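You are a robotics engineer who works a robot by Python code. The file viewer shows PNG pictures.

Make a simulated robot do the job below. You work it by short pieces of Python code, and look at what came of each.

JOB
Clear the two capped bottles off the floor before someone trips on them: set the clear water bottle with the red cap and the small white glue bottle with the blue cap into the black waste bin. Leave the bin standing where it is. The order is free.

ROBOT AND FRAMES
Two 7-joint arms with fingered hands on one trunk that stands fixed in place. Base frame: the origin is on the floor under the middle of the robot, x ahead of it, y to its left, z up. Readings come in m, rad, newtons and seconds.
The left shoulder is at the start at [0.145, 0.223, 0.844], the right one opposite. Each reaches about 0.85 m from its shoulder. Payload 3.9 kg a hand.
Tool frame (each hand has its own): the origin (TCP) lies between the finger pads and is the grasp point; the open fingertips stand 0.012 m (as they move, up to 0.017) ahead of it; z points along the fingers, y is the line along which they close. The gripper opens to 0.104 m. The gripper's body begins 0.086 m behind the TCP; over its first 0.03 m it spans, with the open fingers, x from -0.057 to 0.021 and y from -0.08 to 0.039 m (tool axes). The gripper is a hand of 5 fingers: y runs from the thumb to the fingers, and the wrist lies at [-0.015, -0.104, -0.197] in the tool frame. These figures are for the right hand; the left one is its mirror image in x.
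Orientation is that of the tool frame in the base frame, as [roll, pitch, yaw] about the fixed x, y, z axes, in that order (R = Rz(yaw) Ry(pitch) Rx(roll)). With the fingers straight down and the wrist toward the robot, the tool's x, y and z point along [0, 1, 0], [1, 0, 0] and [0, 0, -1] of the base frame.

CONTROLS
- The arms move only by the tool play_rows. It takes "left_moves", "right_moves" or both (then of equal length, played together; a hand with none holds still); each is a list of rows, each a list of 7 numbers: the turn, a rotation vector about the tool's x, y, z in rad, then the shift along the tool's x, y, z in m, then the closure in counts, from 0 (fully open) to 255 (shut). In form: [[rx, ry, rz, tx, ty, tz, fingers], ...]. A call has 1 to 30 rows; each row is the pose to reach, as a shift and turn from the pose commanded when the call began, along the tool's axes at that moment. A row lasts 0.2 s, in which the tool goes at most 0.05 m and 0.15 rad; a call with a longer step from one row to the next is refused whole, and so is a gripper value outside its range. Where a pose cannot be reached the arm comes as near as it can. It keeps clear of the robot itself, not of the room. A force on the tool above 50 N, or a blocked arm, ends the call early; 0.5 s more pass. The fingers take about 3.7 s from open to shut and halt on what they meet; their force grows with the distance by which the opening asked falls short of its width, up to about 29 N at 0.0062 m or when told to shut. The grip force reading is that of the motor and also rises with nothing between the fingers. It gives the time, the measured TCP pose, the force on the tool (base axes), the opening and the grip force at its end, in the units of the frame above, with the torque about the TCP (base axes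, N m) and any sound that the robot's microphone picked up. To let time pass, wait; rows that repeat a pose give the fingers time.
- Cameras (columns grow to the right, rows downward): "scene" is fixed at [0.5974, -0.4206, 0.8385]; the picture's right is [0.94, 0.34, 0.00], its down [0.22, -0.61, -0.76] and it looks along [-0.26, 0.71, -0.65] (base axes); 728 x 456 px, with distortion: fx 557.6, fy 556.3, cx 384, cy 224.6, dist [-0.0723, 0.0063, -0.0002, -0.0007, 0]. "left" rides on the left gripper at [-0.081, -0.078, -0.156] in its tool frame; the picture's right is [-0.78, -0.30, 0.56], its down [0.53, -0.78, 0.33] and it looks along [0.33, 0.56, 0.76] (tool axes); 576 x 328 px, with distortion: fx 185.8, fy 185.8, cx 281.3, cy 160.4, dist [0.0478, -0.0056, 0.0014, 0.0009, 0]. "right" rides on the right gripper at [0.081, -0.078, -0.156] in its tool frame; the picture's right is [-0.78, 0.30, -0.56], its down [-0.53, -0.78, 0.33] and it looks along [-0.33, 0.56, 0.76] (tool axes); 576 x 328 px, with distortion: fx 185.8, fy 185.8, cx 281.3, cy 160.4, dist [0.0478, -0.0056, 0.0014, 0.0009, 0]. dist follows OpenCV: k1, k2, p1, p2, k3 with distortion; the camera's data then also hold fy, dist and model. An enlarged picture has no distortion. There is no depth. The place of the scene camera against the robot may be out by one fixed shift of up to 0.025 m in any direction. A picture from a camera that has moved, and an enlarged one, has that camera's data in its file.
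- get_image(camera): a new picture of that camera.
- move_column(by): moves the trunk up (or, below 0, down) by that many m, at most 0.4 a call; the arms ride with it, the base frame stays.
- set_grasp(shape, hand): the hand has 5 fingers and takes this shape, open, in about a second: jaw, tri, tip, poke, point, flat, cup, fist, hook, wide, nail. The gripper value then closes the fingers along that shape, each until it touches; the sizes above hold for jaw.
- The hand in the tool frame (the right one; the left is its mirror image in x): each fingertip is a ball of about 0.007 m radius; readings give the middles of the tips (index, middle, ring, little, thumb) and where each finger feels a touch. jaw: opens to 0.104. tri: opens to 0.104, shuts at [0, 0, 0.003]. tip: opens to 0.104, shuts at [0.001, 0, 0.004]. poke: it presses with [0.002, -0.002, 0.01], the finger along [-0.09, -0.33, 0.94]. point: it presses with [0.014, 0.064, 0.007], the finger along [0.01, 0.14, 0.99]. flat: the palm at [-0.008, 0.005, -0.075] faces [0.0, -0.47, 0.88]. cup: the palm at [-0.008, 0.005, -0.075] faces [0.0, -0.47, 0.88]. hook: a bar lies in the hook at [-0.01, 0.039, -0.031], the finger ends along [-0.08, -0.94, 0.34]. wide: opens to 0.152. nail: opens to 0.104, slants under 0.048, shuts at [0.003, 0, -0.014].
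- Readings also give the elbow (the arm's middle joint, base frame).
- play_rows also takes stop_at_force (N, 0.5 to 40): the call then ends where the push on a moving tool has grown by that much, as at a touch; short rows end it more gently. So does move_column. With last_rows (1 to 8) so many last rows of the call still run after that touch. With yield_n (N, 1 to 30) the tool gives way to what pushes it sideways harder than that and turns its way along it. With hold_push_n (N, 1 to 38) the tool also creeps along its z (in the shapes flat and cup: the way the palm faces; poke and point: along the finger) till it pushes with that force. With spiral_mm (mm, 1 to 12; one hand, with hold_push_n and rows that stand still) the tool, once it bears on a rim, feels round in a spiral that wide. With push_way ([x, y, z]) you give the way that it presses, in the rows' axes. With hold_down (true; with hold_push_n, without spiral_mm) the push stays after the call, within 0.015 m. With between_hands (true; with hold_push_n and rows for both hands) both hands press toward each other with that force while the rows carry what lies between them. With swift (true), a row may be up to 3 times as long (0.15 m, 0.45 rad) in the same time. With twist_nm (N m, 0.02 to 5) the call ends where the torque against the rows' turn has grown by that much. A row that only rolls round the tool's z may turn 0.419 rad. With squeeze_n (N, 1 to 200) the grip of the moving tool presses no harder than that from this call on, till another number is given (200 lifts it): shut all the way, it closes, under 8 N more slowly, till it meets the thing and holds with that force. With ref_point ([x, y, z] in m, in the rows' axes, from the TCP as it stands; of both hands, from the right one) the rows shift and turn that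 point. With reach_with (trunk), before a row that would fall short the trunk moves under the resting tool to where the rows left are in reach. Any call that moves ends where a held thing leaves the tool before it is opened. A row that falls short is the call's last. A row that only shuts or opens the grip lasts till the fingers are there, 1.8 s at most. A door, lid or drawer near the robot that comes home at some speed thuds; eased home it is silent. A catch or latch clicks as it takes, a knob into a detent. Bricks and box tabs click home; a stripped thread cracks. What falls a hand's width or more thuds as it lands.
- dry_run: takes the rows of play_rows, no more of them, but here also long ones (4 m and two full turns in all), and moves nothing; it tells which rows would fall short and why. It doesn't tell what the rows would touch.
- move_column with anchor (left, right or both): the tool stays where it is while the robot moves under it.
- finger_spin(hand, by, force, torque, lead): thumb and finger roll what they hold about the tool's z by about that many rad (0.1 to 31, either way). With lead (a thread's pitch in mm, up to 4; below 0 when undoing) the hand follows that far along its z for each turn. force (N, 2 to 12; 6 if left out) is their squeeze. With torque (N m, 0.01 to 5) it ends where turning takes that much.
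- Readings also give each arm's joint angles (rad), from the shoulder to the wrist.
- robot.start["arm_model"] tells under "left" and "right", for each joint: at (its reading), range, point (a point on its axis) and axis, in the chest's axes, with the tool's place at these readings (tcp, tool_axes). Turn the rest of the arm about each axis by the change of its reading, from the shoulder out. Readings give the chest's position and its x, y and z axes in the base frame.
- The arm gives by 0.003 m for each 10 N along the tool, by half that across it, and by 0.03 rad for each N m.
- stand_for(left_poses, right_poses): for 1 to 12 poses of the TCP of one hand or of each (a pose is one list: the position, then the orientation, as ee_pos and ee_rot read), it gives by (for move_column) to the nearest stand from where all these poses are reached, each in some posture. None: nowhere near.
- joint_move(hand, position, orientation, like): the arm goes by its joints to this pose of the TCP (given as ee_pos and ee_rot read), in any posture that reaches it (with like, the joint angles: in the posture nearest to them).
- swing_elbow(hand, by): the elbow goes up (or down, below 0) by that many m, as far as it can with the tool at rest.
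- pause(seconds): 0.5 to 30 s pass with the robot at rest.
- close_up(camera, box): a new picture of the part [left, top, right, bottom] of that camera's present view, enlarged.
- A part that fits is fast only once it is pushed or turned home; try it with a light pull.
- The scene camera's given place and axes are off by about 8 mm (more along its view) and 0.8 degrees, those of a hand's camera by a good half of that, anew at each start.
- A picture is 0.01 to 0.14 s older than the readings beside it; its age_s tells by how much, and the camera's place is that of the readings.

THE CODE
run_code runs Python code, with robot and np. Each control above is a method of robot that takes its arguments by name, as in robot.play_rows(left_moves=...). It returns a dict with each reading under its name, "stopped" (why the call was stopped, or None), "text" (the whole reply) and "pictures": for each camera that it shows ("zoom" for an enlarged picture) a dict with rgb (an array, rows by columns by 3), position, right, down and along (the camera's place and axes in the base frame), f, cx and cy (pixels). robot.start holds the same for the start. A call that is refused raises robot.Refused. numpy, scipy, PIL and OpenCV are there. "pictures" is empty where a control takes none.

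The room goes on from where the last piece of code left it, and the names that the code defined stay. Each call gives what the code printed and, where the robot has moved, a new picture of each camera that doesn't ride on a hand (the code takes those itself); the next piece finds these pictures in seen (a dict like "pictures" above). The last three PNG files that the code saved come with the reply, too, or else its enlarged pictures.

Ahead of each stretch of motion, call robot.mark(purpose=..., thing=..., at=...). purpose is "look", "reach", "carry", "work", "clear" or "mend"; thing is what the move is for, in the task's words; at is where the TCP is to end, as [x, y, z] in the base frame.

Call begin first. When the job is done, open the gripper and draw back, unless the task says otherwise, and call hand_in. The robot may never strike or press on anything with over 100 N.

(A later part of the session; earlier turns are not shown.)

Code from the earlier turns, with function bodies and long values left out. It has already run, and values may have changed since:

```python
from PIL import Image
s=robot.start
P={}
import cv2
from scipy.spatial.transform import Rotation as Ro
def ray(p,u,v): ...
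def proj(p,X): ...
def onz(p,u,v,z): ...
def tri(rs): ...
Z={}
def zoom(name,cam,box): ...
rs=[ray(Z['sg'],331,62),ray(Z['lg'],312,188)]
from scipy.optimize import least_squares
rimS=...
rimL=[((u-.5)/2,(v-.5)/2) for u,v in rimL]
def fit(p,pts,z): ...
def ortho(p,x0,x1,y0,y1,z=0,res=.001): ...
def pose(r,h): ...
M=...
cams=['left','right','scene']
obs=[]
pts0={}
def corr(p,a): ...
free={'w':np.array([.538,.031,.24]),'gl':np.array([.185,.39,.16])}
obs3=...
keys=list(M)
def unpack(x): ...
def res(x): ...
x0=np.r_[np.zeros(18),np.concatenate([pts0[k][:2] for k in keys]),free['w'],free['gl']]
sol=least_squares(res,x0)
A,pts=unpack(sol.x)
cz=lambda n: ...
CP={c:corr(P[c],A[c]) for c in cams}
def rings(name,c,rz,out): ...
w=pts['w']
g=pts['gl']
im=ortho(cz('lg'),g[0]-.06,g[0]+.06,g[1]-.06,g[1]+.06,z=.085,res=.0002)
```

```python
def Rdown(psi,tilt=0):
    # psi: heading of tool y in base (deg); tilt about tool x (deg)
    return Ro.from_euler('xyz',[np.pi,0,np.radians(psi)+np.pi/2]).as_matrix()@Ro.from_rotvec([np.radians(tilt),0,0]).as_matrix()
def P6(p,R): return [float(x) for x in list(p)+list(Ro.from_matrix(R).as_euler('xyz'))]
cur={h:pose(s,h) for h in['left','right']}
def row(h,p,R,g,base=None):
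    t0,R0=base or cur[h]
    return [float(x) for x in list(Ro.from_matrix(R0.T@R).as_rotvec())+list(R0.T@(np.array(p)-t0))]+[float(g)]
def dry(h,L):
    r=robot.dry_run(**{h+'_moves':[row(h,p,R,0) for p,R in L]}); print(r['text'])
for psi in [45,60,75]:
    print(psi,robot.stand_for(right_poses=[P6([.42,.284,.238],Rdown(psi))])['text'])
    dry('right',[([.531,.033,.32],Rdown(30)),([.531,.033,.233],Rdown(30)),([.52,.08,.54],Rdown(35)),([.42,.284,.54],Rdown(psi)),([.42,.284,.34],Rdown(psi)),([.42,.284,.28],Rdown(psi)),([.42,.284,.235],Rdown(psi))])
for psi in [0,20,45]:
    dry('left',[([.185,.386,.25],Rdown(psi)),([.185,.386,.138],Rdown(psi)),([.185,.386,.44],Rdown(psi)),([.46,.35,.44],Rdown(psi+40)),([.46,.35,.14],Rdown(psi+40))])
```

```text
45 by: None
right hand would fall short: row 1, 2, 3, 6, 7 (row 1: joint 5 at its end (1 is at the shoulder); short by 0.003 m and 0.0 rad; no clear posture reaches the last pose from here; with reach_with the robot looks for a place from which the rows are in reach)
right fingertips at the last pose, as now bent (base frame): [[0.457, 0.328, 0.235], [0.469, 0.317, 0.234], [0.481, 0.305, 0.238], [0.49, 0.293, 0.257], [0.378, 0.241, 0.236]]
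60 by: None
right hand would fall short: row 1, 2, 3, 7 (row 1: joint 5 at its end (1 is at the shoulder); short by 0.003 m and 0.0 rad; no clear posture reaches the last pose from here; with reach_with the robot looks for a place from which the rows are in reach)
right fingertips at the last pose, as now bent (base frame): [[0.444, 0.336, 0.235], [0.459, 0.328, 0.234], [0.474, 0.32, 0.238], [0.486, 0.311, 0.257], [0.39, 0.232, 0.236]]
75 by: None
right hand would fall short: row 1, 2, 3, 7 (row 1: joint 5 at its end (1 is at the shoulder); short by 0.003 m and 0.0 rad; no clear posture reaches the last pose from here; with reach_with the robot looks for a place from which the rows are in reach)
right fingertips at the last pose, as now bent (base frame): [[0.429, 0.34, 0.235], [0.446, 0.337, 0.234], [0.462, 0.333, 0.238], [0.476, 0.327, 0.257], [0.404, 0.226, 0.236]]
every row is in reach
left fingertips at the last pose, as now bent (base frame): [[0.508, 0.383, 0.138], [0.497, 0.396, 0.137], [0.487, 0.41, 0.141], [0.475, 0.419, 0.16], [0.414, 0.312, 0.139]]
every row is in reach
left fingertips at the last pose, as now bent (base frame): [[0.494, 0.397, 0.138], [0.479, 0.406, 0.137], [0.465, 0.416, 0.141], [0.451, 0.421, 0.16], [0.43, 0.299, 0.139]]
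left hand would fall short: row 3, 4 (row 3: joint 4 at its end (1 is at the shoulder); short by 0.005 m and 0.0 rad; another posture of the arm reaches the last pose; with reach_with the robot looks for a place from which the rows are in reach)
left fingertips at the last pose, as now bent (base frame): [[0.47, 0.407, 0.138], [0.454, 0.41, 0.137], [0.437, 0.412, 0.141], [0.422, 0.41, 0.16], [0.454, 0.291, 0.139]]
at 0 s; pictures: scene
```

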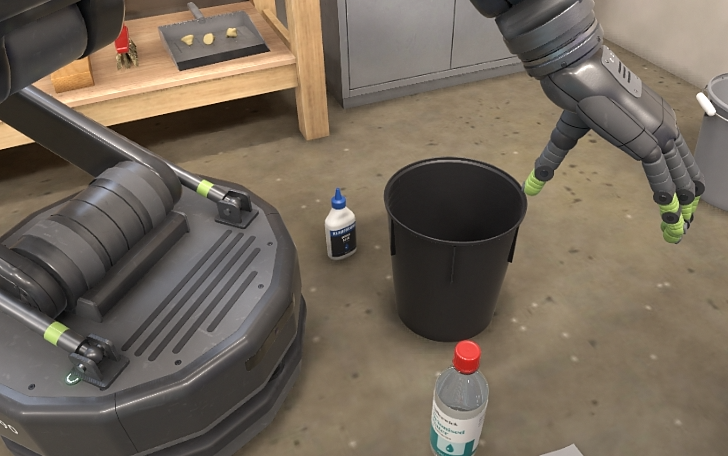

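```python
AM=s['arm_model']
def chest(r): return np.array(r['chest position']),np.array(r['chest axes']).T
def fk(h,q,ch):
    m=AM[h]; R=np.eye(3);t=np.zeros(3);J=[]
    for i in range(7):
        p=np.array(m['point'][i]);a=np.array(m['axis'][i]);a=a/np.linalg.norm(a)
        J.append(R@p+t)
        Ri=Ro.from_rotvec(a*(q[i]-m['at'][i])).as_matrix()
        t=R@(p-Ri@p)+t;R=R@Ri
    c,C=ch
    return c+C@(R@np.array(m['tcp'])+t),C@R@np.array(m['tool_axes']).T,[c+C@j for j in J]
ch=chest(s)
for h in['left','right']:
    o=fk(h,s[h+'_joint angles'],ch);print(o[0],o[1].round(3),np.array(o[2]).round(3))
for q4 in [0.035,.1,.2,.3,.4,.5,.6,.8,1,2.4,2.51]:
    q=list(s['right_joint angles']);q[3]=q4;J=fk('right',q,ch)[2];print(q4,np.linalg.norm(J[5]-J[1]))
sh=fk('right',s['right_joint angles'],ch)[2][1]
for tilt in [0,-5,-10,-15,-20,10]:
  for psi in [55,65,75]:
    R=Rdown(psi,tilt); wr=np.array([.418,.283,.236])+R@np.array([-.015,-.104,-.197]); print(tilt,psi,np.linalg.norm(wr-sh).round(4),R[:,2].round(2))
for tilt in [-10,-15]:
    print(robot.stand_for(right_poses=[P6([.418,.283,.234],Rdown(60,tilt))])['text'])
    dry('right',[([.418,.283,.54],Rdown(60,tilt)),([.418,.283,.234],Rdown(60,tilt))])
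dry('right',[([.418,.283,.54],Rdown(60,0)),([.418,.283,.234],Rdown(60,0))])
```

```text
[0.33320738 0.48592122 0.56865436] [[-0.     1.     0.001]
 [ 1.     0.    -0.   ]
 [-0.     0.001 -1.   ]] [[ 0.144  0.153  0.844]
 [ 0.144  0.223  0.844]
 [ 0.078  0.283  0.804]
 [-0.062  0.439  0.708]
 [ 0.03   0.471  0.721]
 [ 0.228  0.501  0.766]
 [ 0.262  0.501  0.722]]
[0.62511377 0.00065689 0.54383939] [[ 0.001  1.     0.002]
 [ 1.    -0.001  0.   ]
 [ 0.     0.002 -1.   ]] [[ 0.144 -0.154  0.844]
 [ 0.144 -0.223  0.844]
 [ 0.239 -0.248  0.852]
 [ 0.465 -0.287  0.861]
 [ 0.496 -0.201  0.823]
 [ 0.52  -0.014  0.741]
 [ 0.554 -0.014  0.697]]
0.035 0.6305918658149416
0.1 0.63120064601682
0.2 0.6308374824346845
0.3 0.6288999892017181
0.4 0.6253930468045159
0.5 0.6203254793176455
0.6 0.6137100332062182
0.8 0.5959059116017764
1 0.5721597240954008
2.4 0.26658377080252754
2.51 0.2348890148462008
0 55 0.6253 [ 0.  0. -1.]
0 65 0.6273 [ 0.  0. -1.]
0 75 0.6321 [ 0.  0. -1.]
-5 55 0.6195 [ 0.05  0.07 -1.  ]
-5 65 0.6214 [ 0.04  0.08 -1.  ]
-5 75 0.6267 [ 0.02  0.08 -1.  ]
-10 55 0.6159 [ 0.1   0.14 -0.98]
-10 65 0.6177 [ 0.07  0.16 -0.98]
-10 75 0.6234 [ 0.04  0.17 -0.98]
-15 55 0.6146 [ 0.15  0.21 -0.97]
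-15 65 0.6163 [ 0.11  0.23 -0.97]
-15 75 0.6224 [ 0.07  0.25 -0.97]
-20 55 0.6155 [ 0.2   0.28 -0.94]
-20 65 0.6172 [ 0.14  0.31 -0.94]
-20 75 0.6236 [ 0.09  0.33 -0.94]
10 55 0.6432 [-0.1  -0.14 -0.98]
10 65 0.6452 [-0.07 -0.16 -0.98]
10 75 0.6491 [-0.04 -0.17 -0.98]
by: None
right hand would fall short: row 2 (row 2: joint 2, 5 at its end (1 is at the shoulder); short by 0.143 m and 0.0 rad; no clear posture reaches the last pose from here; with reach_with the robot looks for a place from which the rows are in reach)
right fingertips at the last pose, as now bent (base frame): [[0.441, 0.335, 0.244], [0.457, 0.327, 0.243], [0.471, 0.318, 0.247], [0.481, 0.306, 0.265], [0.389, 0.232, 0.224]]
by: None
right hand would fall short: row 2 (row 2: joint 5 at its end (1 is at the shoulder); short by 0.235 m and 0.0 rad; another posture of the arm reaches the last pose; with reach_with the robot looks for a place from which the rows are in reach)
right fingertips at the last pose, as now bent (base frame): [[0.441, 0.334, 0.249], [0.456, 0.327, 0.248], [0.471, 0.317, 0.252], [0.48, 0.304, 0.27], [0.389, 0.233, 0.219]]
right hand would fall short: row 2 (row 2: the arm would meet the robot's body; short by 0.037 m and 0.0 rad; no clear posture reaches the last pose from here; with reach_with the robot looks for a place from which the rows are in reach)
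right fingertips at the last pose, as now bent (base frame): [[0.442, 0.335, 0.234], [0.457, 0.327, 0.233], [0.472, 0.319, 0.237], [0.484, 0.31, 0.256], [0.388, 0.231, 0.235]]
at 0 s; pictures: scene
```

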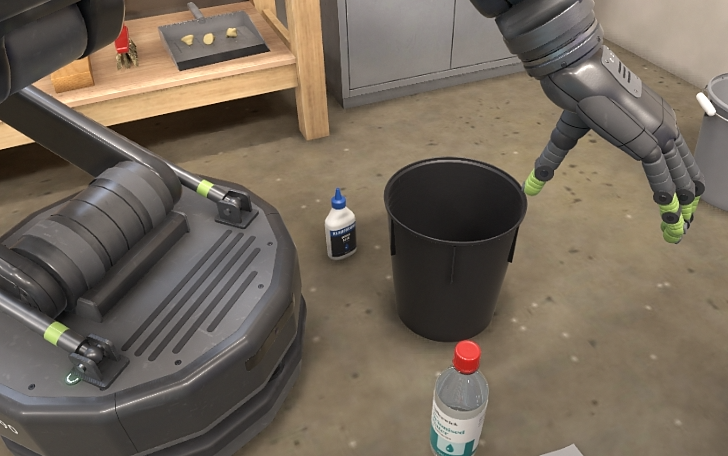

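```python
from scipy.spatial.transform import Slerp
from scipy.interpolate import BSpline
def path(h,way,R1,n,g0,g1=None,rot=(0,1),gr=(0,1)):
    t0,R0=cur[h]; W=np.array([t0]+[np.array(w,float) for w in way]); k=min(2,len(W)-1)
    kn=np.r_[[0]*k,np.linspace(0,1,len(W)-k+1),[1]*k]
    D=BSpline(kn,W,k)(np.linspace(0,1,600)); L=np.r_[0,np.cumsum(np.linalg.norm(np.diff(D,axis=0),axis=1))]
    tt=(np.arange(n)+.5)/n; v=np.sin(np.pi/2*np.minimum(1,np.minimum(tt,1-tt)/.3)); u=np.cumsum(v)/v.sum()
    sl=Slerp([0,1],Ro.from_matrix([R0,R1])); g1=g0 if g1 is None else g1; out=[]
    for a in u:
        p=np.array([np.interp(a*L[-1],L,D[:,i]) for i in range(3)])
        out.append((p,sl(np.clip((a-rot[0])/(rot[1]-rot[0]),0,1)).as_matrix(),g0+(g1-g0)*np.clip((a-gr[0])/(gr[1]-gr[0]),0,1)))
    return out
def play(h,T,**kw):
    global last
    last=robot.play_rows(**{h+'_moves':[row(h,p,R,g) for p,R,g in T]},**kw)
    for hh in cur: cur[hh]=pose(last,hh)
    print('\n'.join(l for l in last['text'].split('\n') if not l.startswith('right_'))); print('stopped',last['stopped'])
    return last
R0_=Rdown(0);Rw=Rdown(-55)
route=[([.185,.384,.215],R0_),([.185,.384,.14],R0_),([.2,.38,.44],R0_),([.3,.35,.45],R0_),([.468,.294,.44],R0_),([.468,.294,.14],R0_),([.468,.294,.33],R0_),([.5,.16,.34],Rdown(-30)),([.531,.033,.3],Rw),([.531,.033,.23],Rw),([.52,.045,.3],Rw),([.48,.085,.4],Rw),([.44,.125,.54],Rw),([.403,.342,.54],Rw),([.403,.342,.232],Rw)]
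r=robot.dry_run(left_moves=[row('left',p,R,0) for p,R in route]);print(r['text'])
if 'every row is in reach' in r['text']:
    robot.mark(purpose='reach',thing='small white glue bottle with the blue cap',at=[.185,.384,.141])
    play('left',path('left',[[.185,.384,.38],[.185,.384,.205]],R0_,14,0,85))
    p=robot.get_image(camera='left')['pictures']['left'];P['l1']=p
    Image.fromarray(p['rgb']).resize((1152,656),Image.LANCZOS).save('left.png')
    print(proj(p,[[.185,.386,.174],[.185,.386,0]]))
```

```text
every row is in reach
left fingertips at the last pose, as now bent (base frame): [[0.431, 0.291, 0.23], [0.445, 0.3, 0.229], [0.46, 0.309, 0.233], [0.47, 0.32, 0.252], [0.369, 0.39, 0.231]]
time_s: 4.0
left_ee_pos: [0.1851, 0.3833, 0.2069]
left_ee_rot: [3.141, 0.002, 1.571]
left_force: [-0.1, 0.5, 0.7]
left_moment: [0.02, -0.03, -0.04]
left_gripper_width: 0.0713
left_finger_force: 0.1
left_shape: jaw
left_fingertips: [[-0.0063, 0.0419, 0.0042], [0.0106, 0.0413, 0.0031], [0.027, 0.0426, 0.0001], [0.0438, 0.0442, -0.0139], [0.0005, -0.042, 0.0027]]
left_joint angles: [-0.414, 0.25, 0.288, 1.555, 1.593, -0.291, -1.346]
left_elbow: [-0.0948, 0.3109, 0.6363]
left joints allow a turn about the tool's z of: [5.236, -0.349]
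trunk travel left (down, up): [-0.013, 0.378]
chest position: [0.1115, 0.0007, 0.8623]
chest axes: [[0.8752, -0.0005, -0.4838], [0.0, 1.0, -0.001], [0.4838, 0.0009, 0.8752]]
stopped None
[[295.2922399  201.31094175]
 [342.31786382 217.22518426]]
at 4 s; pictures: scene, left.png
```

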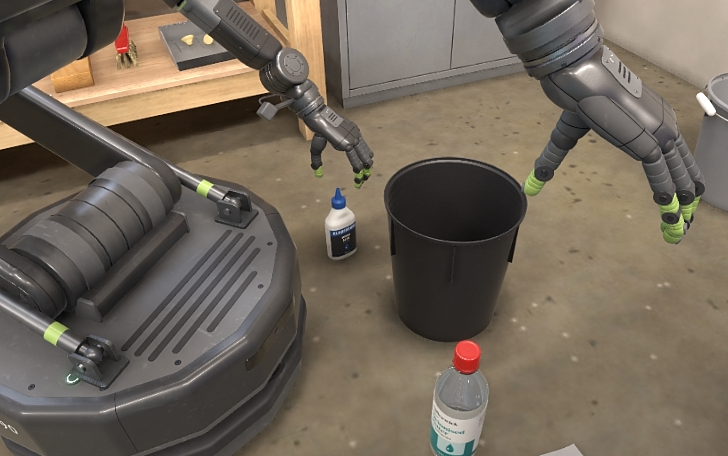

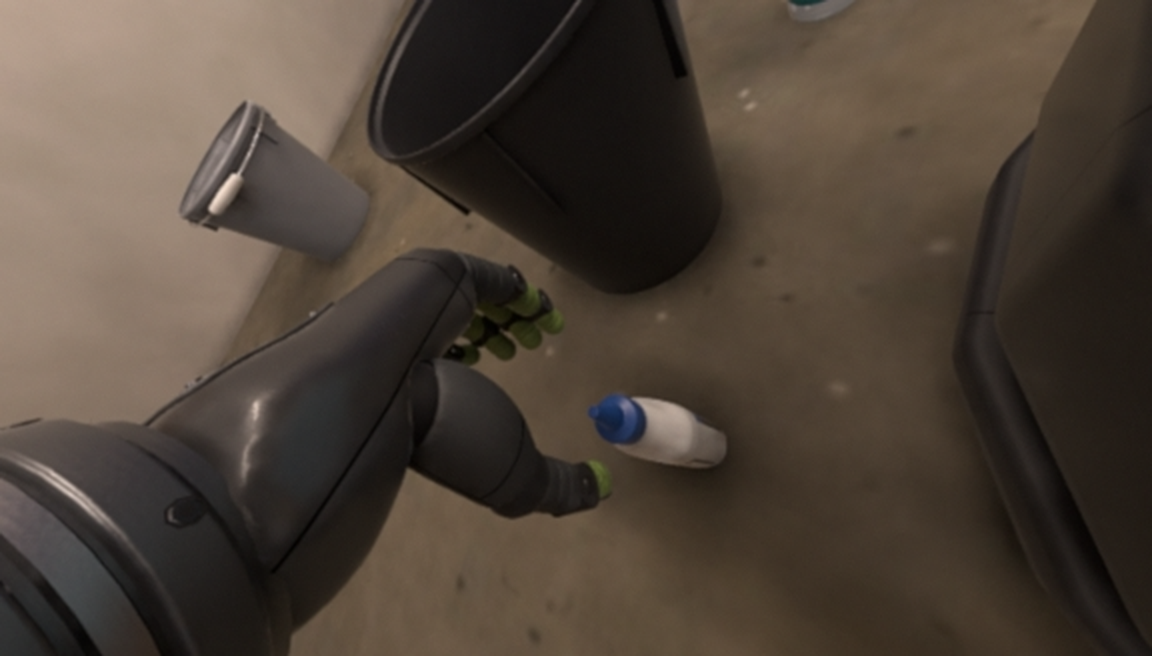

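```python
zoom('lg2','left',[225,135,375,260])
zoom('sg2','scene',[240,80,400,270])
t,R=cur['left'];F=t+np.array(last['left_fingertips'])@R.T
def over(name,X,out,cyl=None):
    p=cz(name); im=cv2.resize(np.ascontiguousarray(p['rgb']),None,fx=2,fy=2,interpolation=cv2.INTER_CUBIC)
    for x in X:
        uv=proj(p,x)[0]*2+.5; d=(x-p['position'])@p['along']
        if d>.02: cv2.circle(im,(int(uv[0]),int(uv[1])),int(2*p['f']*.007/d),(255,0,0),1)
    th=np.linspace(0,2*np.pi,60)
    for c,r,z in cyl or []:
        uv=proj(p,np.stack([c[0]+r*np.cos(th),c[1]+r*np.sin(th),np.full(60,z)],1))*2+.5
        cv2.polylines(im,[uv.astype(np.int32)],False,(0,255,0),1)
    Image.fromarray(im).save(out)
cy=[(g,.003,.174),(g,.0145,.146),(g,.0145,.131)]
over('lg2',F,'a.png',cy);over('sg2',list(F)+[P['l1']['position']],'b.png',cy)
```

```text
lg2 (326, 576, 3) {'position': array([0.1082, 0.3027, 0.361 ]), 'right': array([-0.296 , -0.7783, -0.5537]), 'down': array([-0.7785,  0.5325, -0.3324]), 'along': array([ 0.5535,  0.3326, -0.7635]), 'f': 491.2, 'cx': 239.8, 'cy': 67.0, 'age_s': 0.037}
sg2 (453, 728, 3) {'position': array([ 0.5974, -0.4206,  0.8385]), 'right': array([0.9387, 0.3447, 0.    ]), 'down': array([ 0.2244, -0.611 , -0.7592]), 'along': array([-0.2617,  0.7126, -0.6509]), 'f': 1316.4, 'cx': 516.4, 'cy': 345.3, 'age_s': 0.077}
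at 4 s; pictures: sg2.png, a.png, b.png
```

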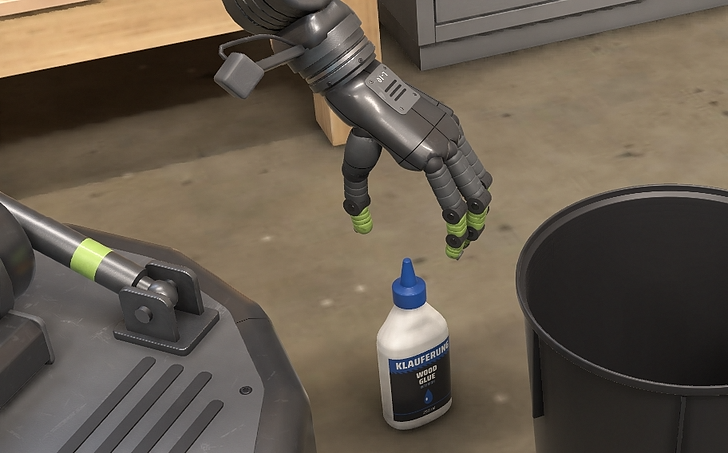

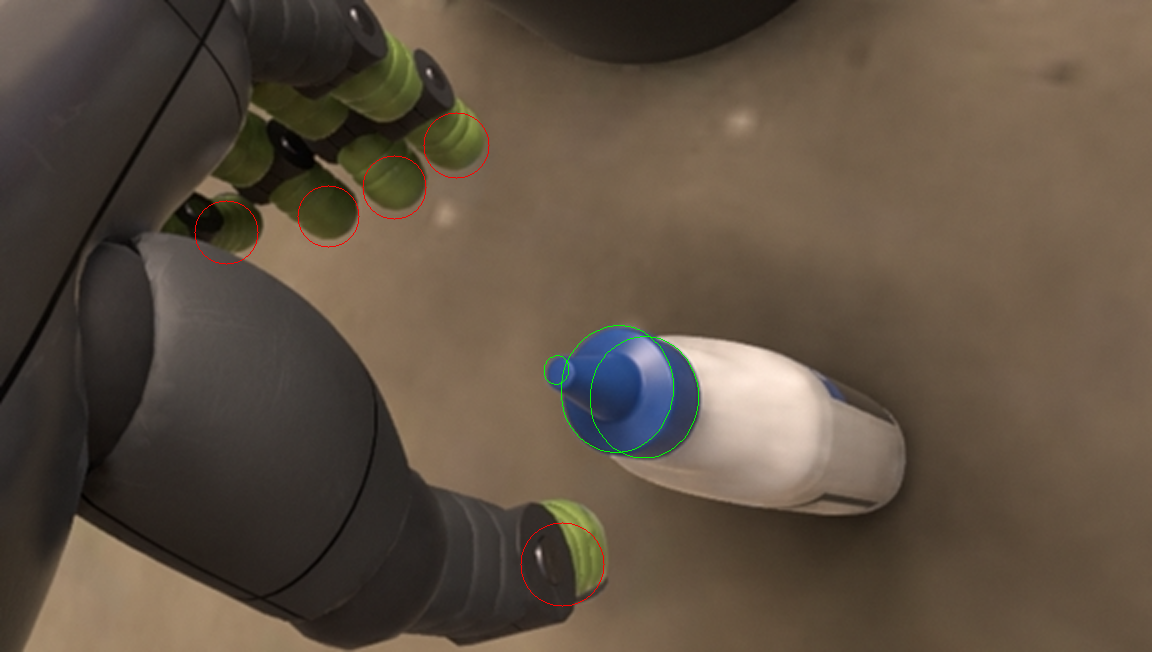

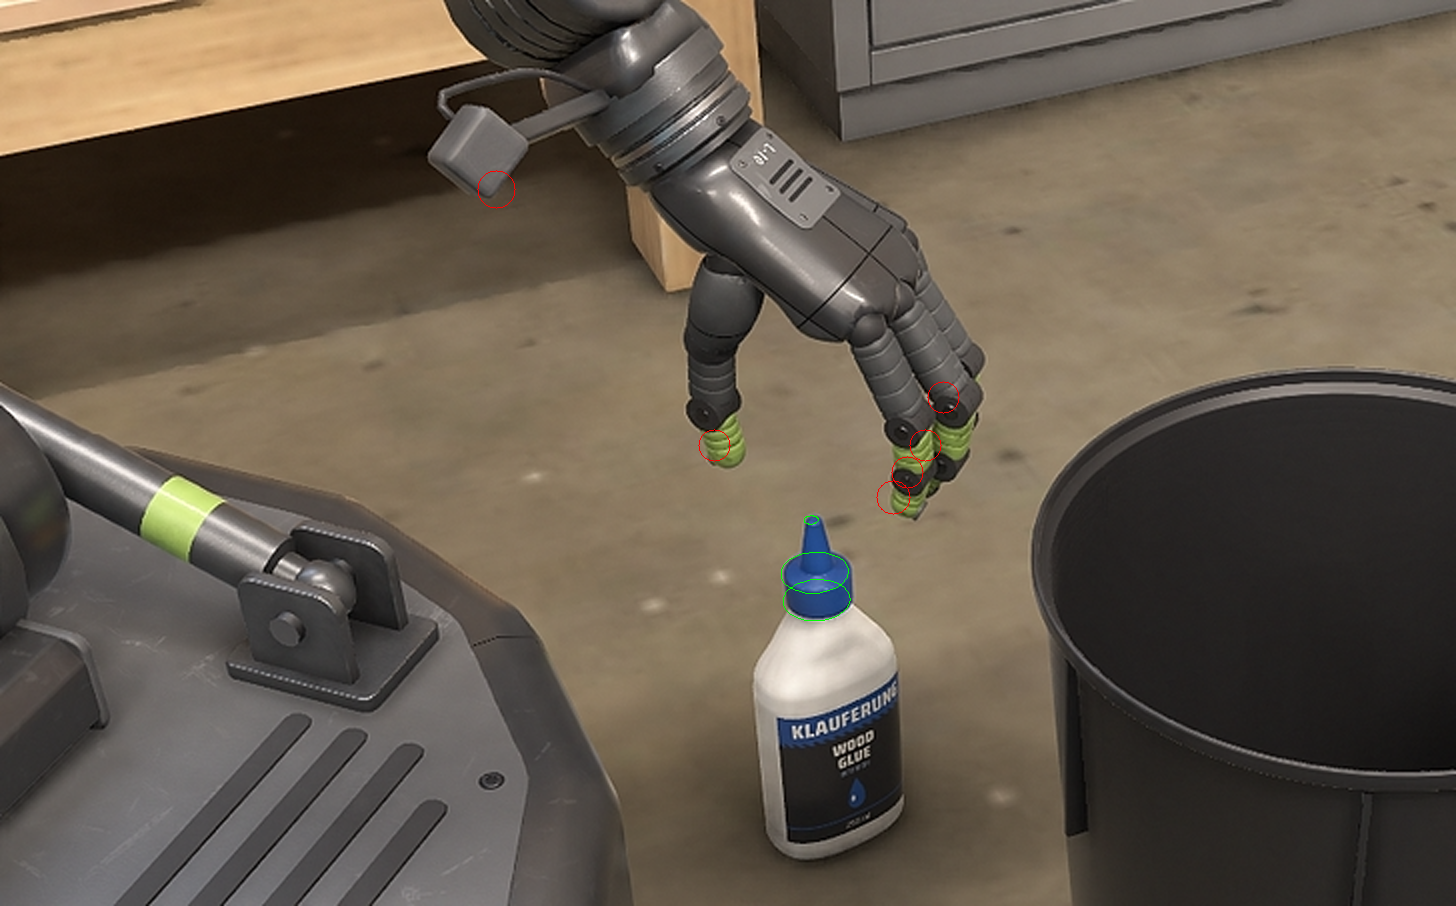

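```python
h2=lambda u,v:np.array([(u-.5)/2,(v-.5)/2])
pl=corr(P['l1'],A['left'])
for k in 'hijkl': print(k,(proj(pl,pts[k])[0]*2+.5).round())
obs+=[('h','left',Z['lg2'],h2(444,214)),('i','left',P['l1'],h2(838,388)),('j','left',P['l1'],h2(758,261)),('k','left',P['l1'],h2(906,132)),('l','left',P['l1'],h2(940,245))]
obs3+=[('gl','left',Z['lg2'],h2(559,371))]
known=[('left',Z['lg2'],F[0],h2(456,140),1.5),('left',Z['lg2'],F[1],h2(394,181),1.5),('left',Z['lg2'],F[2],h2(328,211),1.5),
       ('scene',Z['sg2'],F[4],h2(728,452),2),('scene',Z['sg2'],F[0],h2(906,502),2),('scene',P['scene'],np.array([0.5688,0.002,0.538]),h2(1066,375),2.5)]
def res(x):
    A,pts=unpack(x); r=[]
    for k,c,p,uv in obs+obs3:
        r+=list((proj(corr(p,A[c]),pts[k])[0]-uv)/p['f']/(0.002 if p['f']>400 else .004))
    for c,p,X,uv,sg in known: r+=list((proj(corr(p,A[c]),X)[0]-uv)/sg)
    for c in cams:
        r+=list(A[c][:3]/(0.014 if c=='scene' else .003))+list(A[c][3:]/(0.009 if c=='scene' else .005))
    return np.array(r)
sol=least_squares(res,sol.x,loss='soft_l1'); A,pts=unpack(sol.x)
print(sol.cost,{c:A[c].round(4) for c in A},pts['w'],pts['gl']);print(sol.fun[-52:].round(1))
CP={c:corr(P[c],A[c]) for c in cams}
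rimL1=[h2(*q) for q in [(592,0),(560,50),(510,100),(450,148),(400,165),(372,148),(368,115),(385,55),(415,0)]]
for z in [.26,.265,.27,.275]:
    print(z,fit(cz('sb'),rimS,z),fit(CP['left'],rimL,z))
print('bottom',fit(cz('sb'),[(240,375),(260,404),(300,426),(345,434),(390,428),(425,408),(442,384)],0))
g=pts['gl'];w=pts['w']
cy=[(g,.003,g[2]),(g,.0143,g[2]-.028),(g,.0143,g[2]-.043)]
over('lg2',F,'a.png',cy);over('sg',[],'b.png',cy)
```

```text
h [619. 396.]
i [836. 388.]
j [758. 262.]
k [905. 133.]
l [937. 247.]
138.96197890567208 {'left': array([-0.0007, -0.0017,  0.0029, -0.0019,  0.0023, -0.0038]), 'right': array([ 0.0007,  0.0061, -0.0051, -0.0021, -0.0035, -0.0019]), 'scene': array([-0.0143,  0.0009, -0.0008,  0.0094, -0.0037,  0.0001])} [0.52946115 0.03215506 0.24559587] [0.18220109 0.38590281 0.17422793]
[35.2  1.1 -0.3 -0.   0.5  0.4  0.3  0.3 -0.3  0.6 -0.1  0.  -0.2 -0.1
  0.1  0.2 -0.2  0.1 -0.1  0.1  0.  -0.1 -0.1 -0.3 -0.2 -0.1 -0.1 -0.3
 -1.4 -1.1 -1.3 -0.6 -0.2  0.6 -0.2 -0.6  1.  -0.4  0.5 -0.8  0.2  2.
 -1.7 -0.4 -0.7 -0.4 -1.   0.1 -0.1  1.  -0.4  0. ]
0.26 (array([0.433 , 0.3293, 0.1239]), np.float64(0.0014)) (array([0.4376, 0.3174, 0.1215]), np.float64(0.002))
0.265 (array([0.4343, 0.3228, 0.1228]), np.float64(0.0013)) (array([0.4357, 0.3184, 0.1202]), np.float64(0.002))
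0.27 (array([0.4356, 0.3163, 0.1218]), np.float64(0.0013)) (array([0.4338, 0.3193, 0.1189]), np.float64(0.002))
0.275 (array([0.4369, 0.3097, 0.1207]), np.float64(0.0013)) (array([0.4318, 0.3203, 0.1176]), np.float64(0.0019))
bottom (array([0.4344, 0.3206, 0.0996]), np.float64(0.0005))
at 4 s; pictures: a.png, b.png
```

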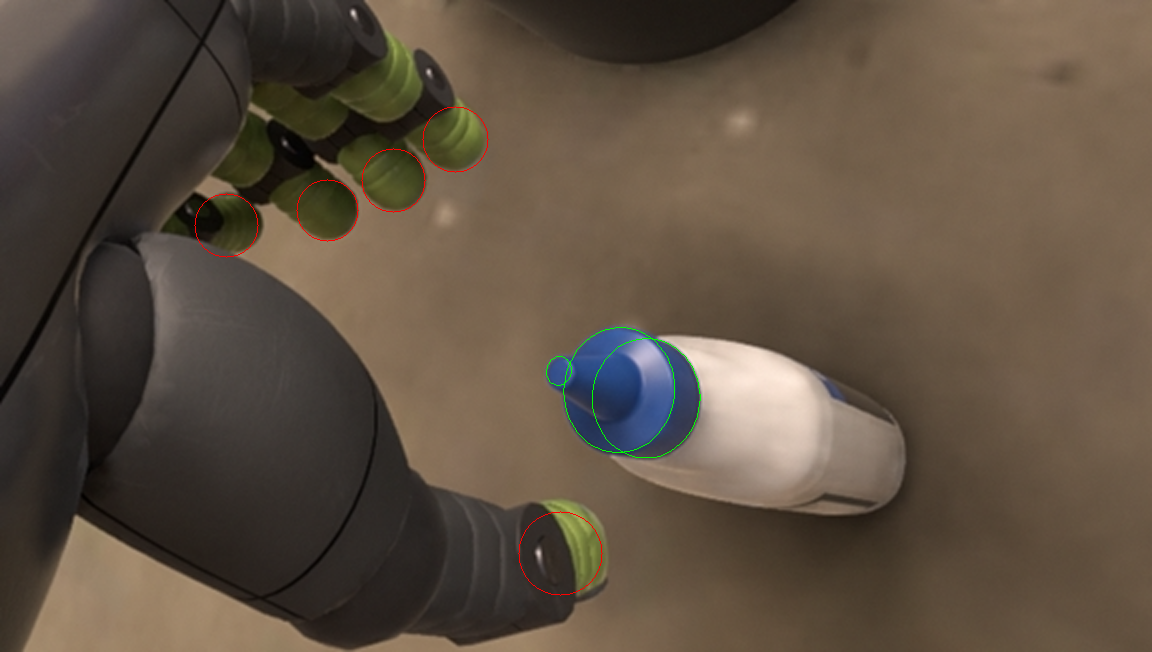

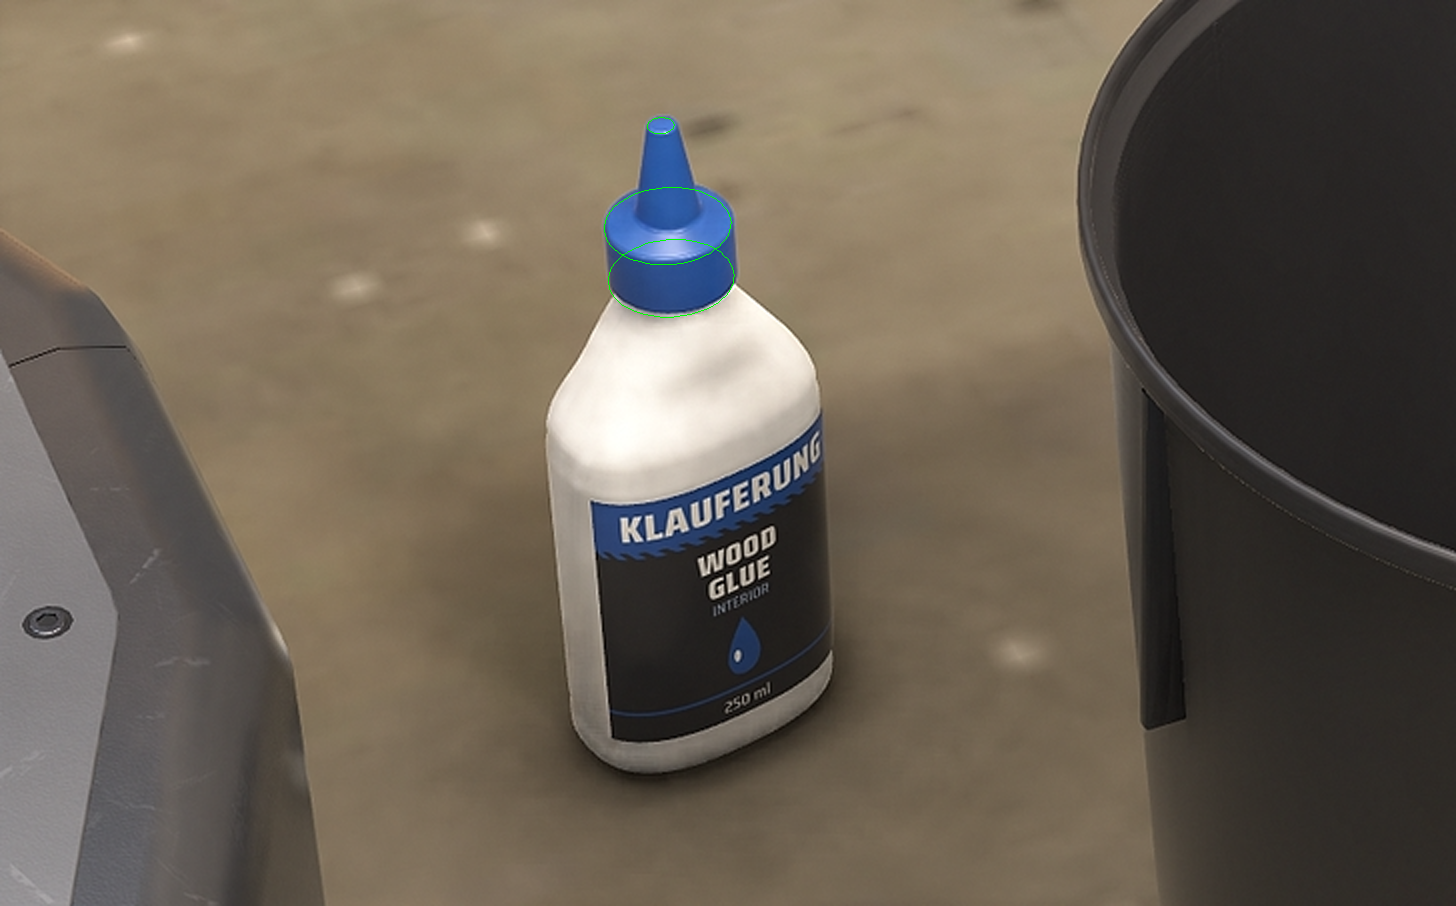

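```python
obs=[o for o in obs if not(o[0]=='h' and o[2] is Z['lg2'])]
G=[.182,.384,.1412]
robot.mark(purpose='reach',thing='small white glue bottle with the blue cap',at=G)
T=path('left',[G],R0_,6,85,135)
T+=[(np.array(G),R0_,255)]
play('left',T,squeeze_n=18)
zoom('lg3','left',[205,115,355,240])
zoom('sg3','scene',[280,140,400,270])
```

```text
time_s: 7.5
left_ee_pos: [0.1814, 0.3837, 0.1411]
left_ee_rot: [3.141, 0.002, 1.571]
left_force: [-0.2, -0.6, 0.2]
left_moment: [-0.02, 0.0, 0.03]
left_gripper_width: 0.0187
left_finger_force: 13.6
left_shape: jaw
left_fingertips: [[-0.0069, 0.0164, 0.0054], [0.0106, 0.0169, 0.0045], [0.0276, 0.0104, -0.0005], [0.0432, 0.0114, -0.0115], [0.0002, -0.0198, 0.0024]]
left_touch: [[-0.0046, 0.0116, 0.0056], [0.0092, 0.0116, 0.0042], -, -, [0.0006, -0.0144, 0.0048]]
left_joint angles: [-0.199, 0.133, 0.408, 1.225, 1.791, -0.438, -1.778]
left_elbow: [-0.0504, 0.2736, 0.5807]
left joints allow a turn about the tool's z of: [5.411, -1.92]
trunk travel left (down, up): [-0.013, 0.378]
chest position: [0.1115, 0.0005, 0.8623]
chest axes: [[0.8751, -0.0004, -0.4839], [0.0, 1.0, -0.0008], [0.4839, 0.0008, 0.8751]]
stopped None
lg3 (326, 576, 3) {'position': array([0.1042, 0.3026, 0.2949]), 'right': array([-0.2961, -0.7781, -0.554 ]), 'down': array([-0.7787,  0.5325, -0.3317]), 'along': array([ 0.553 ,  0.3332, -0.7636]), 'f': 488.6, 'cx': 291.3, 'cy': 119.2, 'age_s': 0.037}
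sg3 (453, 728, 3) {'position': array([ 0.5974, -0.4206,  0.8385]), 'right': array([0.9387, 0.3447, 0.    ]), 'down': array([ 0.2244, -0.611 , -0.7592]), 'along': array([-0.2617,  0.7126, -0.6509]), 'f': 1933.3, 'cx': 517.0, 'cy': 294.9, 'age_s': 0.043}
at 8 s; pictures: scene, lg3.png, sg3.png
```

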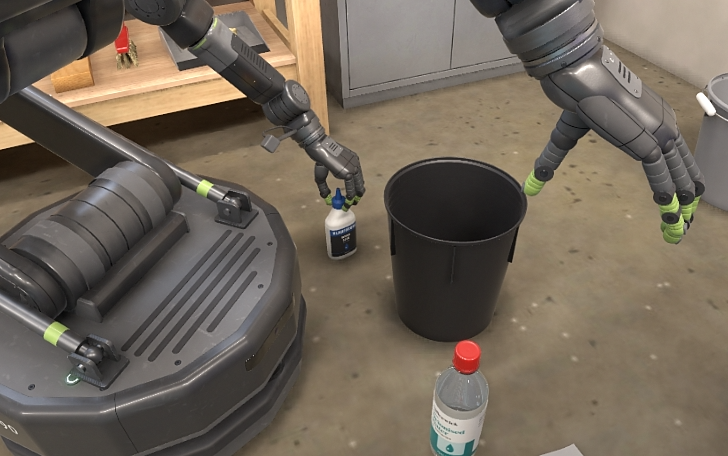

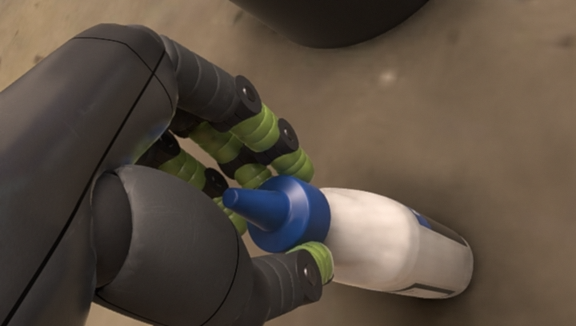

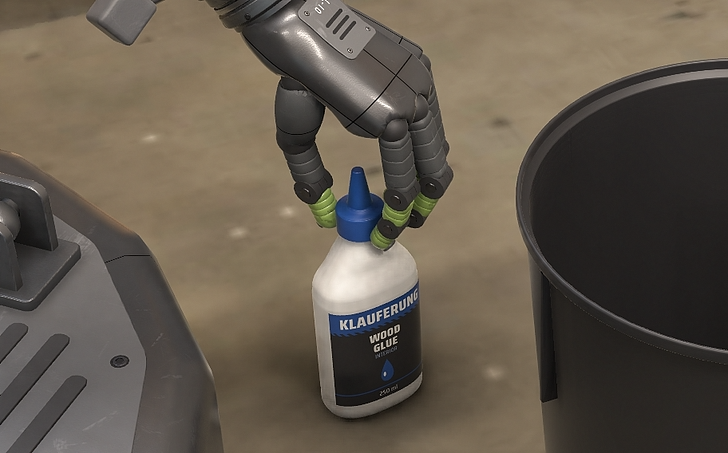

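```python
B=np.array([.4345,.3195]); GP=B+[.031,-.026]
T=path('left',[[.182,.386,.36],[.215,.39,.448],[*GP,.452],[*GP,.42]],R0_,20,255)
for p,_,_ in T: print(p.round(3),round(np.linalg.norm(p[:2]-B),3),round(p[2]-.141,3))
r=robot.dry_run(left_moves=[row('left',p,R,g_) for p,R,g_ in T]);print(r['text'])
if 'every row is in reach' in r['text']:
    robot.mark(purpose='carry',thing='small white glue bottle with the blue cap',at=[float(GP[0]),float(GP[1]),.146])
    play('left',T)
    p=robot.get_image(camera='left')['pictures']['left'];P['l2']=p;Z['l2']=p
    over('l2',[],'a.png',[(B,.121,.267),(B,.096,.005),(GP,.033,.005)])
```

```text
[0.181 0.384 0.146] 0.261 0.005
[0.181 0.384 0.16 ] 0.261 0.019
[0.182 0.384 0.182] 0.261 0.041
[0.182 0.384 0.211] 0.261 0.07
[0.183 0.385 0.245] 0.26 0.104
[0.184 0.385 0.281] 0.259 0.14
[0.186 0.386 0.318] 0.257 0.177
[0.189 0.387 0.354] 0.254 0.213
[0.195 0.387 0.39 ] 0.249 0.249
[0.211 0.386 0.422] 0.233 0.281
[0.243 0.377 0.438] 0.2 0.297
[0.277 0.366 0.445] 0.165 0.304
[0.311 0.353 0.449] 0.128 0.308
[0.345 0.34  0.45 ] 0.092 0.309
[0.379 0.327 0.45 ] 0.056 0.309
[0.41  0.315 0.448] 0.025 0.307
[0.437 0.305 0.443] 0.015 0.302
[0.456 0.297 0.435] 0.031 0.294
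[0.465 0.294 0.425] 0.04 0.284
[0.466 0.294 0.42 ] 0.04 0.279
every row is in reach
left fingertips at the last pose, as now bent (base frame): [[0.482, 0.286, 0.413], [0.483, 0.304, 0.414], [0.476, 0.32, 0.418], [0.478, 0.336, 0.43], [0.446, 0.293, 0.415]]
time_s: 12.0
left_ee_pos: [0.4662, 0.2948, 0.4159]
left_ee_rot: [-3.14, -0.009, 1.571]
left_force: [0.2, 0.2, -3.5]
left_moment: [0.01, 0.0, -0.01]
left_gripper_width: 0.0176
left_finger_force: 17.9
left_shape: jaw
left_fingertips: [[-0.0058, 0.0169, 0.0042], [0.012, 0.0163, 0.0033], [0.0276, 0.0104, -0.0005], [0.0432, 0.0114, -0.0115], [0.0002, -0.0198, 0.0024]]
left_touch: [[-0.0033, 0.0134, 0.0053], [0.0089, 0.0112, 0.0049], -, -, [0.0016, -0.0147, 0.004]]
left_joint angles: [0.192, 0.271, 0.147, 2.192, 0.283, -1.25, 0.042]
left_elbow: [0.0674, 0.311, 0.5382]
left joints allow a turn about the tool's z of: [4.014, -0.698]
trunk travel left (down, up): [-0.013, 0.378]
chest position: [0.1119, -0.0007, 0.8633]
chest axes: [[0.8751, -0.0005, -0.4839], [0.0, 1.0, -0.001], [0.4839, 0.0008, 0.8751]]
stopped None
at 12 s; pictures: scene, a.png
```

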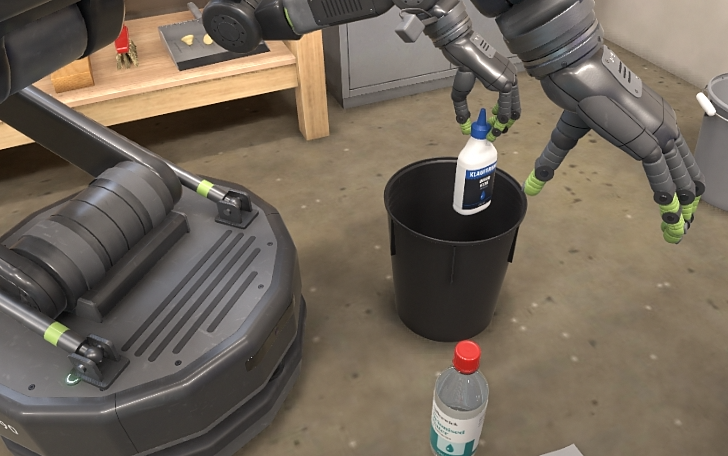

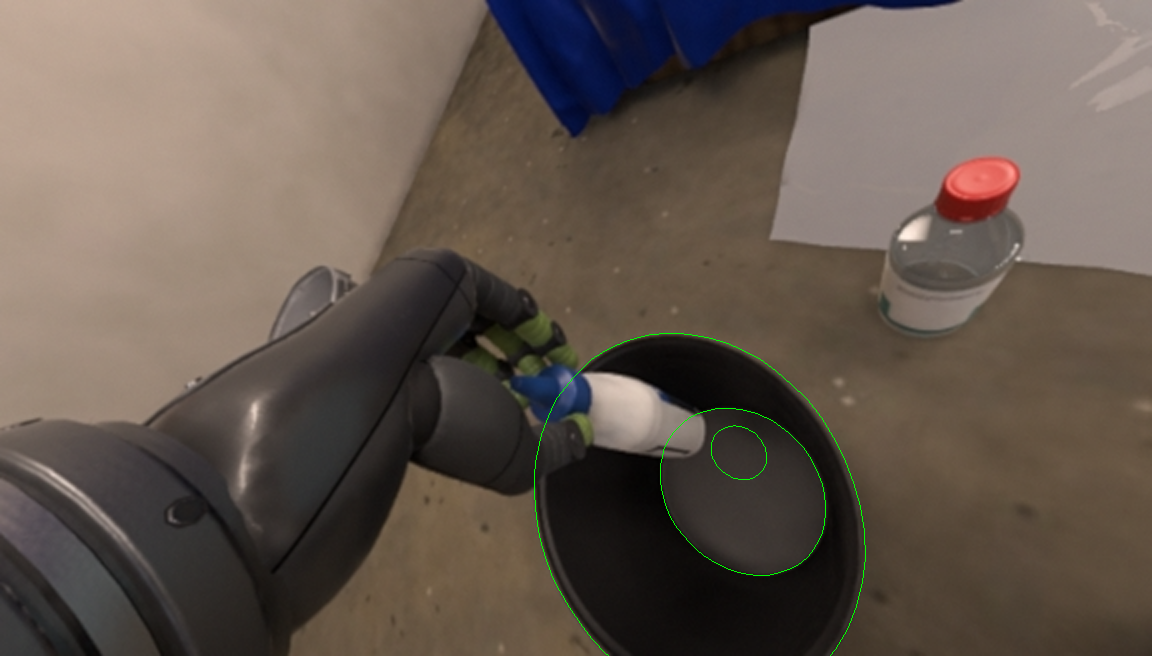

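```python
zoom('lw2','left',[425,65,525,175])
play('left',path('left',[[*GP,.162]],R0_,10,255))
if not last['stopped'] and last['left_force'][2]<-2:
    t,R=cur['left']
    play('left',[(t+[0,0,-.004*i],R,255) for i in range(1,7)],stop_at_force=2.5)
zoom('lg4','left',[205,115,405,290])
```

```text
lw2 (326, 576, 3) {'position': array([0.3896, 0.2109, 0.572 ]), 'right': array([-0.2966, -0.773 , -0.5609]), 'down': array([-0.7782,  0.5361, -0.3273]), 'along': array([ 0.5537,  0.3394, -0.7604]), 'f': 569.6, 'cx': -276.0, 'cy': 283.1, 'age_s': 0.024}
time_s: 14.5
left_ee_pos: [0.4634, 0.2902, 0.1642]
left_ee_rot: [-3.137, 0.001, 1.571]
left_force: [-0.2, -0.1, -2.3]
left_moment: [0.02, 0.0, 0.01]
left_gripper_width: 0.0179
left_finger_force: 18.0
left_shape: jaw
left_fingertips: [[-0.0057, 0.0159, 0.0046], [0.012, 0.0163, 0.0033], [0.0276, 0.0104, -0.0005], [0.0432, 0.0114, -0.0115], [0.0002, -0.0198, 0.0024]]
left_touch: [[-0.0031, 0.0123, 0.0048], [0.0089, 0.0117, 0.004], -, -, [0.0004, -0.0151, 0.0031]]
left_joint angles: [0.309, 0.222, -0.045, 1.265, 0.278, -0.421, -0.058]
left_elbow: [0.1059, 0.2932, 0.5285]
left joints allow a turn about the tool's z of: [0.349, -0.349]
trunk travel left (down, up): [-0.013, 0.378]
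chest position: [0.1122, -0.0007, 0.8628]
chest axes: [[0.8746, -0.0004, -0.4848], [0.0, 1.0, -0.0009], [0.4848, 0.0008, 0.8746]]
stopped None
time_s: 16.3
left_ee_pos: [0.4655, 0.2891, 0.1467]
left_ee_rot: [-3.137, 0.0, 1.571]
left_force: [-0.3, 0.5, -2.3]
left_moment: [0.02, 0.03, 0.02]
left_gripper_width: 0.018
left_finger_force: 18.0
left_shape: jaw
left_fingertips: [[-0.0064, 0.0163, 0.0042], [0.012, 0.0163, 0.0033], [0.0276, 0.0104, -0.0005], [0.0432, 0.0114, -0.0115], [0.0002, -0.0198, 0.0024]]
left_touch: [[-0.0041, 0.0133, 0.0048], [0.0084, 0.0123, 0.0039], -, -, [0.001, -0.0147, 0.0046]]
left_joint angles: [0.349, 0.218, -0.068, 1.161, 0.293, -0.356, -0.07]
left_elbow: [0.1165, 0.2905, 0.5235]
left joints allow a turn about the tool's z of: [0.349, -0.349]
trunk travel left (down, up): [-0.013, 0.379]
chest position: [0.1133, 0.0011, 0.8616]
chest axes: [[0.8746, -0.0004, -0.4849], [0.0, 1.0, -0.0009], [0.4849, 0.0007, 0.8746]]
stopped in row 6 (left hand): the force on the tool changed by as much as was asked; the commanded pose now lies on the row's line, as far along as the tool got
stopped stopped in row 6 (left hand): the force on the tool changed by as much as was asked; the commanded pose now lies on the row's line, as far along as the tool got
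lg4 (326, 576, 3) {'position': array([0.3893, 0.2083, 0.2997]), 'right': array([-0.2975, -0.7766, -0.5554]), 'down': array([-0.7781,  0.5343, -0.3302]), 'along': array([ 0.5532,  0.3339, -0.7632]), 'f': 353.0, 'cx': 244.9, 'cy': 85.9, 'age_s': 0.036}
at 16 s; pictures: scene, lw2.png, lg4.png
```

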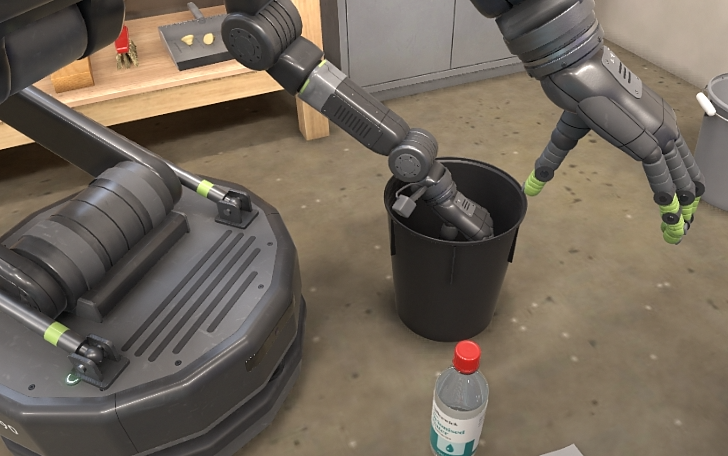

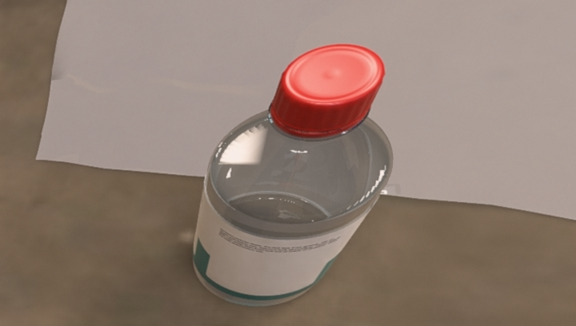

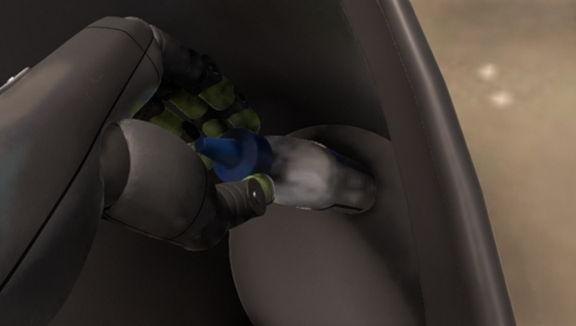

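```python
obs3+=[('w','left',Z['lw2'],(333,73))]
sol=least_squares(res,sol.x,loss='soft_l1'); A,pts=unpack(sol.x); w=pts['w']; print(w,sol.cost)
t,R=cur['left']; t1=t+[0,0,-.002]
robot.mark(purpose='clear',thing='small white glue bottle with the blue cap',at=[float(t[0]),float(t[1]),.32])
play('left',[(t1,R,255),(t1,R,142)])
print(last['left_gripper_width'],last.get('left_touch'))
zoom('lg5','left',[205,115,405,290])
WG=w-0.002*Rw[:,0]; WG[2]=.232
if last['left_gripper_width']>.04 and not last['stopped']:
    t,R=cur['left']
    T=path('left',[[t[0],t[1],.27],[t[0],t[1],.34],[WG[0],WG[1],.35],[WG[0],WG[1],.285]],Rw,20,142,85,rot=(.3,.97),gr=(.35,.9))
    for p,_,_ in T: print(p.round(3),round(np.linalg.norm(p[:2]-B),3))
    r=robot.dry_run(left_moves=[row('left',p,R,g_) for p,R,g_ in T]+[row('left',p,R,85) for p,R in route[9:]]);print(r['text'])
    if 'every row is in reach' in r['text']:
        robot.mark(purpose='reach',thing='clear water bottle with the red cap',at=[float(x) for x in WG])
        play('left',T)
        zoom('lw3','left',[225,135,385,270]);zoom('sw3','scene',[390,240,550,420])
        t,R=cur['left'];F=t+np.array(last['left_fingertips'])@R.T
        cy=[(w,.0168,w[2]),(w,.0172,w[2]-.026)]
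        over('lw3',F,'a.png',cy);over('sw3',F,'b.png',cy)
        Image.fromarray(Z['lg5']['rgb']).save('c.png')
```

```text
[0.52936567 0.03014    0.24631852] 9.663628683134442
time_s: 17.8
left_ee_pos: [0.4644, 0.2917, 0.1434]
left_ee_rot: [-3.137, 0.0, 1.571]
left_force: [-0.1, -0.1, -0.1]
left_moment: [0.0, 0.02, 0.03]
left_gripper_width: 0.0446
left_finger_force: 0.1
left_shape: jaw
left_fingertips: [[-0.0058, 0.031, 0.0035], [0.0118, 0.0298, 0.0043], [0.0275, 0.0301, 0.0], [0.0422, 0.0335, -0.0122], [-0.0001, -0.0311, 0.0035]]
left_joint angles: [0.351, 0.222, -0.073, 1.152, 0.298, -0.349, -0.072]
left_elbow: [0.1189, 0.2907, 0.5259]
left joints allow a turn about the tool's z of: [0.349, -0.349]
trunk travel left (down, up): [-0.013, 0.379]
chest position: [0.1132, 0.0011, 0.8617]
chest axes: [[0.8747, -0.0003, -0.4847], [0.0, 1.0, -0.0008], [0.4847, 0.0007, 0.8747]]
stopped None
0.0446 None
lg5 (326, 576, 3) {'position': array([0.3875, 0.2092, 0.2996]), 'right': array([-0.2969, -0.7764, -0.556 ]), 'down': array([-0.7779,  0.5343, -0.3307]), 'along': array([ 0.5538,  0.3344, -0.7626]), 'f': 353.0, 'cx': 244.9, 'cy': 85.9, 'age_s': 0.041}
[0.464 0.292 0.147] 0.041
[0.464 0.292 0.159] 0.041
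[0.464 0.292 0.177] 0.041
[0.464 0.292 0.202] 0.041
[0.464 0.292 0.23 ] 0.041
[0.464 0.292 0.26 ] 0.041
[0.464 0.292 0.29 ] 0.041
[0.466 0.286 0.319] 0.046
[0.472 0.26  0.332] 0.071
[0.479 0.231 0.339] 0.099
[0.486 0.201 0.342] 0.129
[0.493 0.172 0.344] 0.159
[0.5   0.142 0.345] 0.189
[0.507 0.113 0.344] 0.219
[0.514 0.084 0.34 ] 0.249
[0.521 0.058 0.331] 0.275
[0.525 0.04  0.316] 0.294
[0.527 0.031 0.3  ] 0.303
[0.528 0.029 0.289] 0.305
[0.528 0.029 0.285] 0.305
every row is in reach
left fingertips at the last pose, as now bent (base frame): [[0.416, 0.312, 0.228], [0.43, 0.324, 0.228], [0.443, 0.332, 0.232], [0.457, 0.338, 0.244], [0.386, 0.367, 0.229]]
time_s: 22.1
left_ee_pos: [0.5275, 0.0295, 0.2865]
left_ee_rot: [3.135, -0.002, 0.609]
left_force: [-0.8, 0.3, -0.3]
left_moment: [-0.01, -0.01, -0.01]
left_gripper_width: 0.0694
left_finger_force: 0.1
left_shape: jaw
left_fingertips: [[-0.0063, 0.0409, 0.0043], [0.0108, 0.0418, 0.0037], [0.0261, 0.0412, -0.0008], [0.0425, 0.0434, -0.0128], [0.0002, -0.0413, 0.0034]]
left_joint angles: [0.702, 0.223, -0.635, 1.447, 0.59, -0.885, -0.497]
left_elbow: [0.226, 0.2839, 0.5297]
left joints allow a turn about the tool's z of: [1.92, -0.873]
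trunk travel left (down, up): [-0.013, 0.379]
chest position: [0.1137, 0.0006, 0.8616]
chest axes: [[0.8744, -0.0001, -0.4852], [0.0, 1.0, -0.0002], [0.4852, 0.0002, 0.8744]]
stopped None
lw3 (326, 576, 3) {'position': array([0.4171, 0.0461, 0.4403]), 'right': array([-0.8052, -0.2022, -0.5575]), 'down': array([-0.0039,  0.9419, -0.336 ]), 'along': array([ 0.593 , -0.2684, -0.7591]), 'f': 456.0, 'cx': 231.5, 'cy': 62.2, 'age_s': 0.029}
sw3 (453, 728, 3) {'position': array([ 0.5974, -0.4206,  0.8385]), 'right': array([0.9387, 0.3447, 0.    ]), 'down': array([ 0.2244, -0.611 , -0.7592]), 'along': array([-0.2617,  0.7126, -0.6509]), 'f': 1376.5, 'cx': 148.2, 'cy': -38.2, 'age_s': 0.069}
at 22 s; pictures: scene, a.png, b.png, c.png
```

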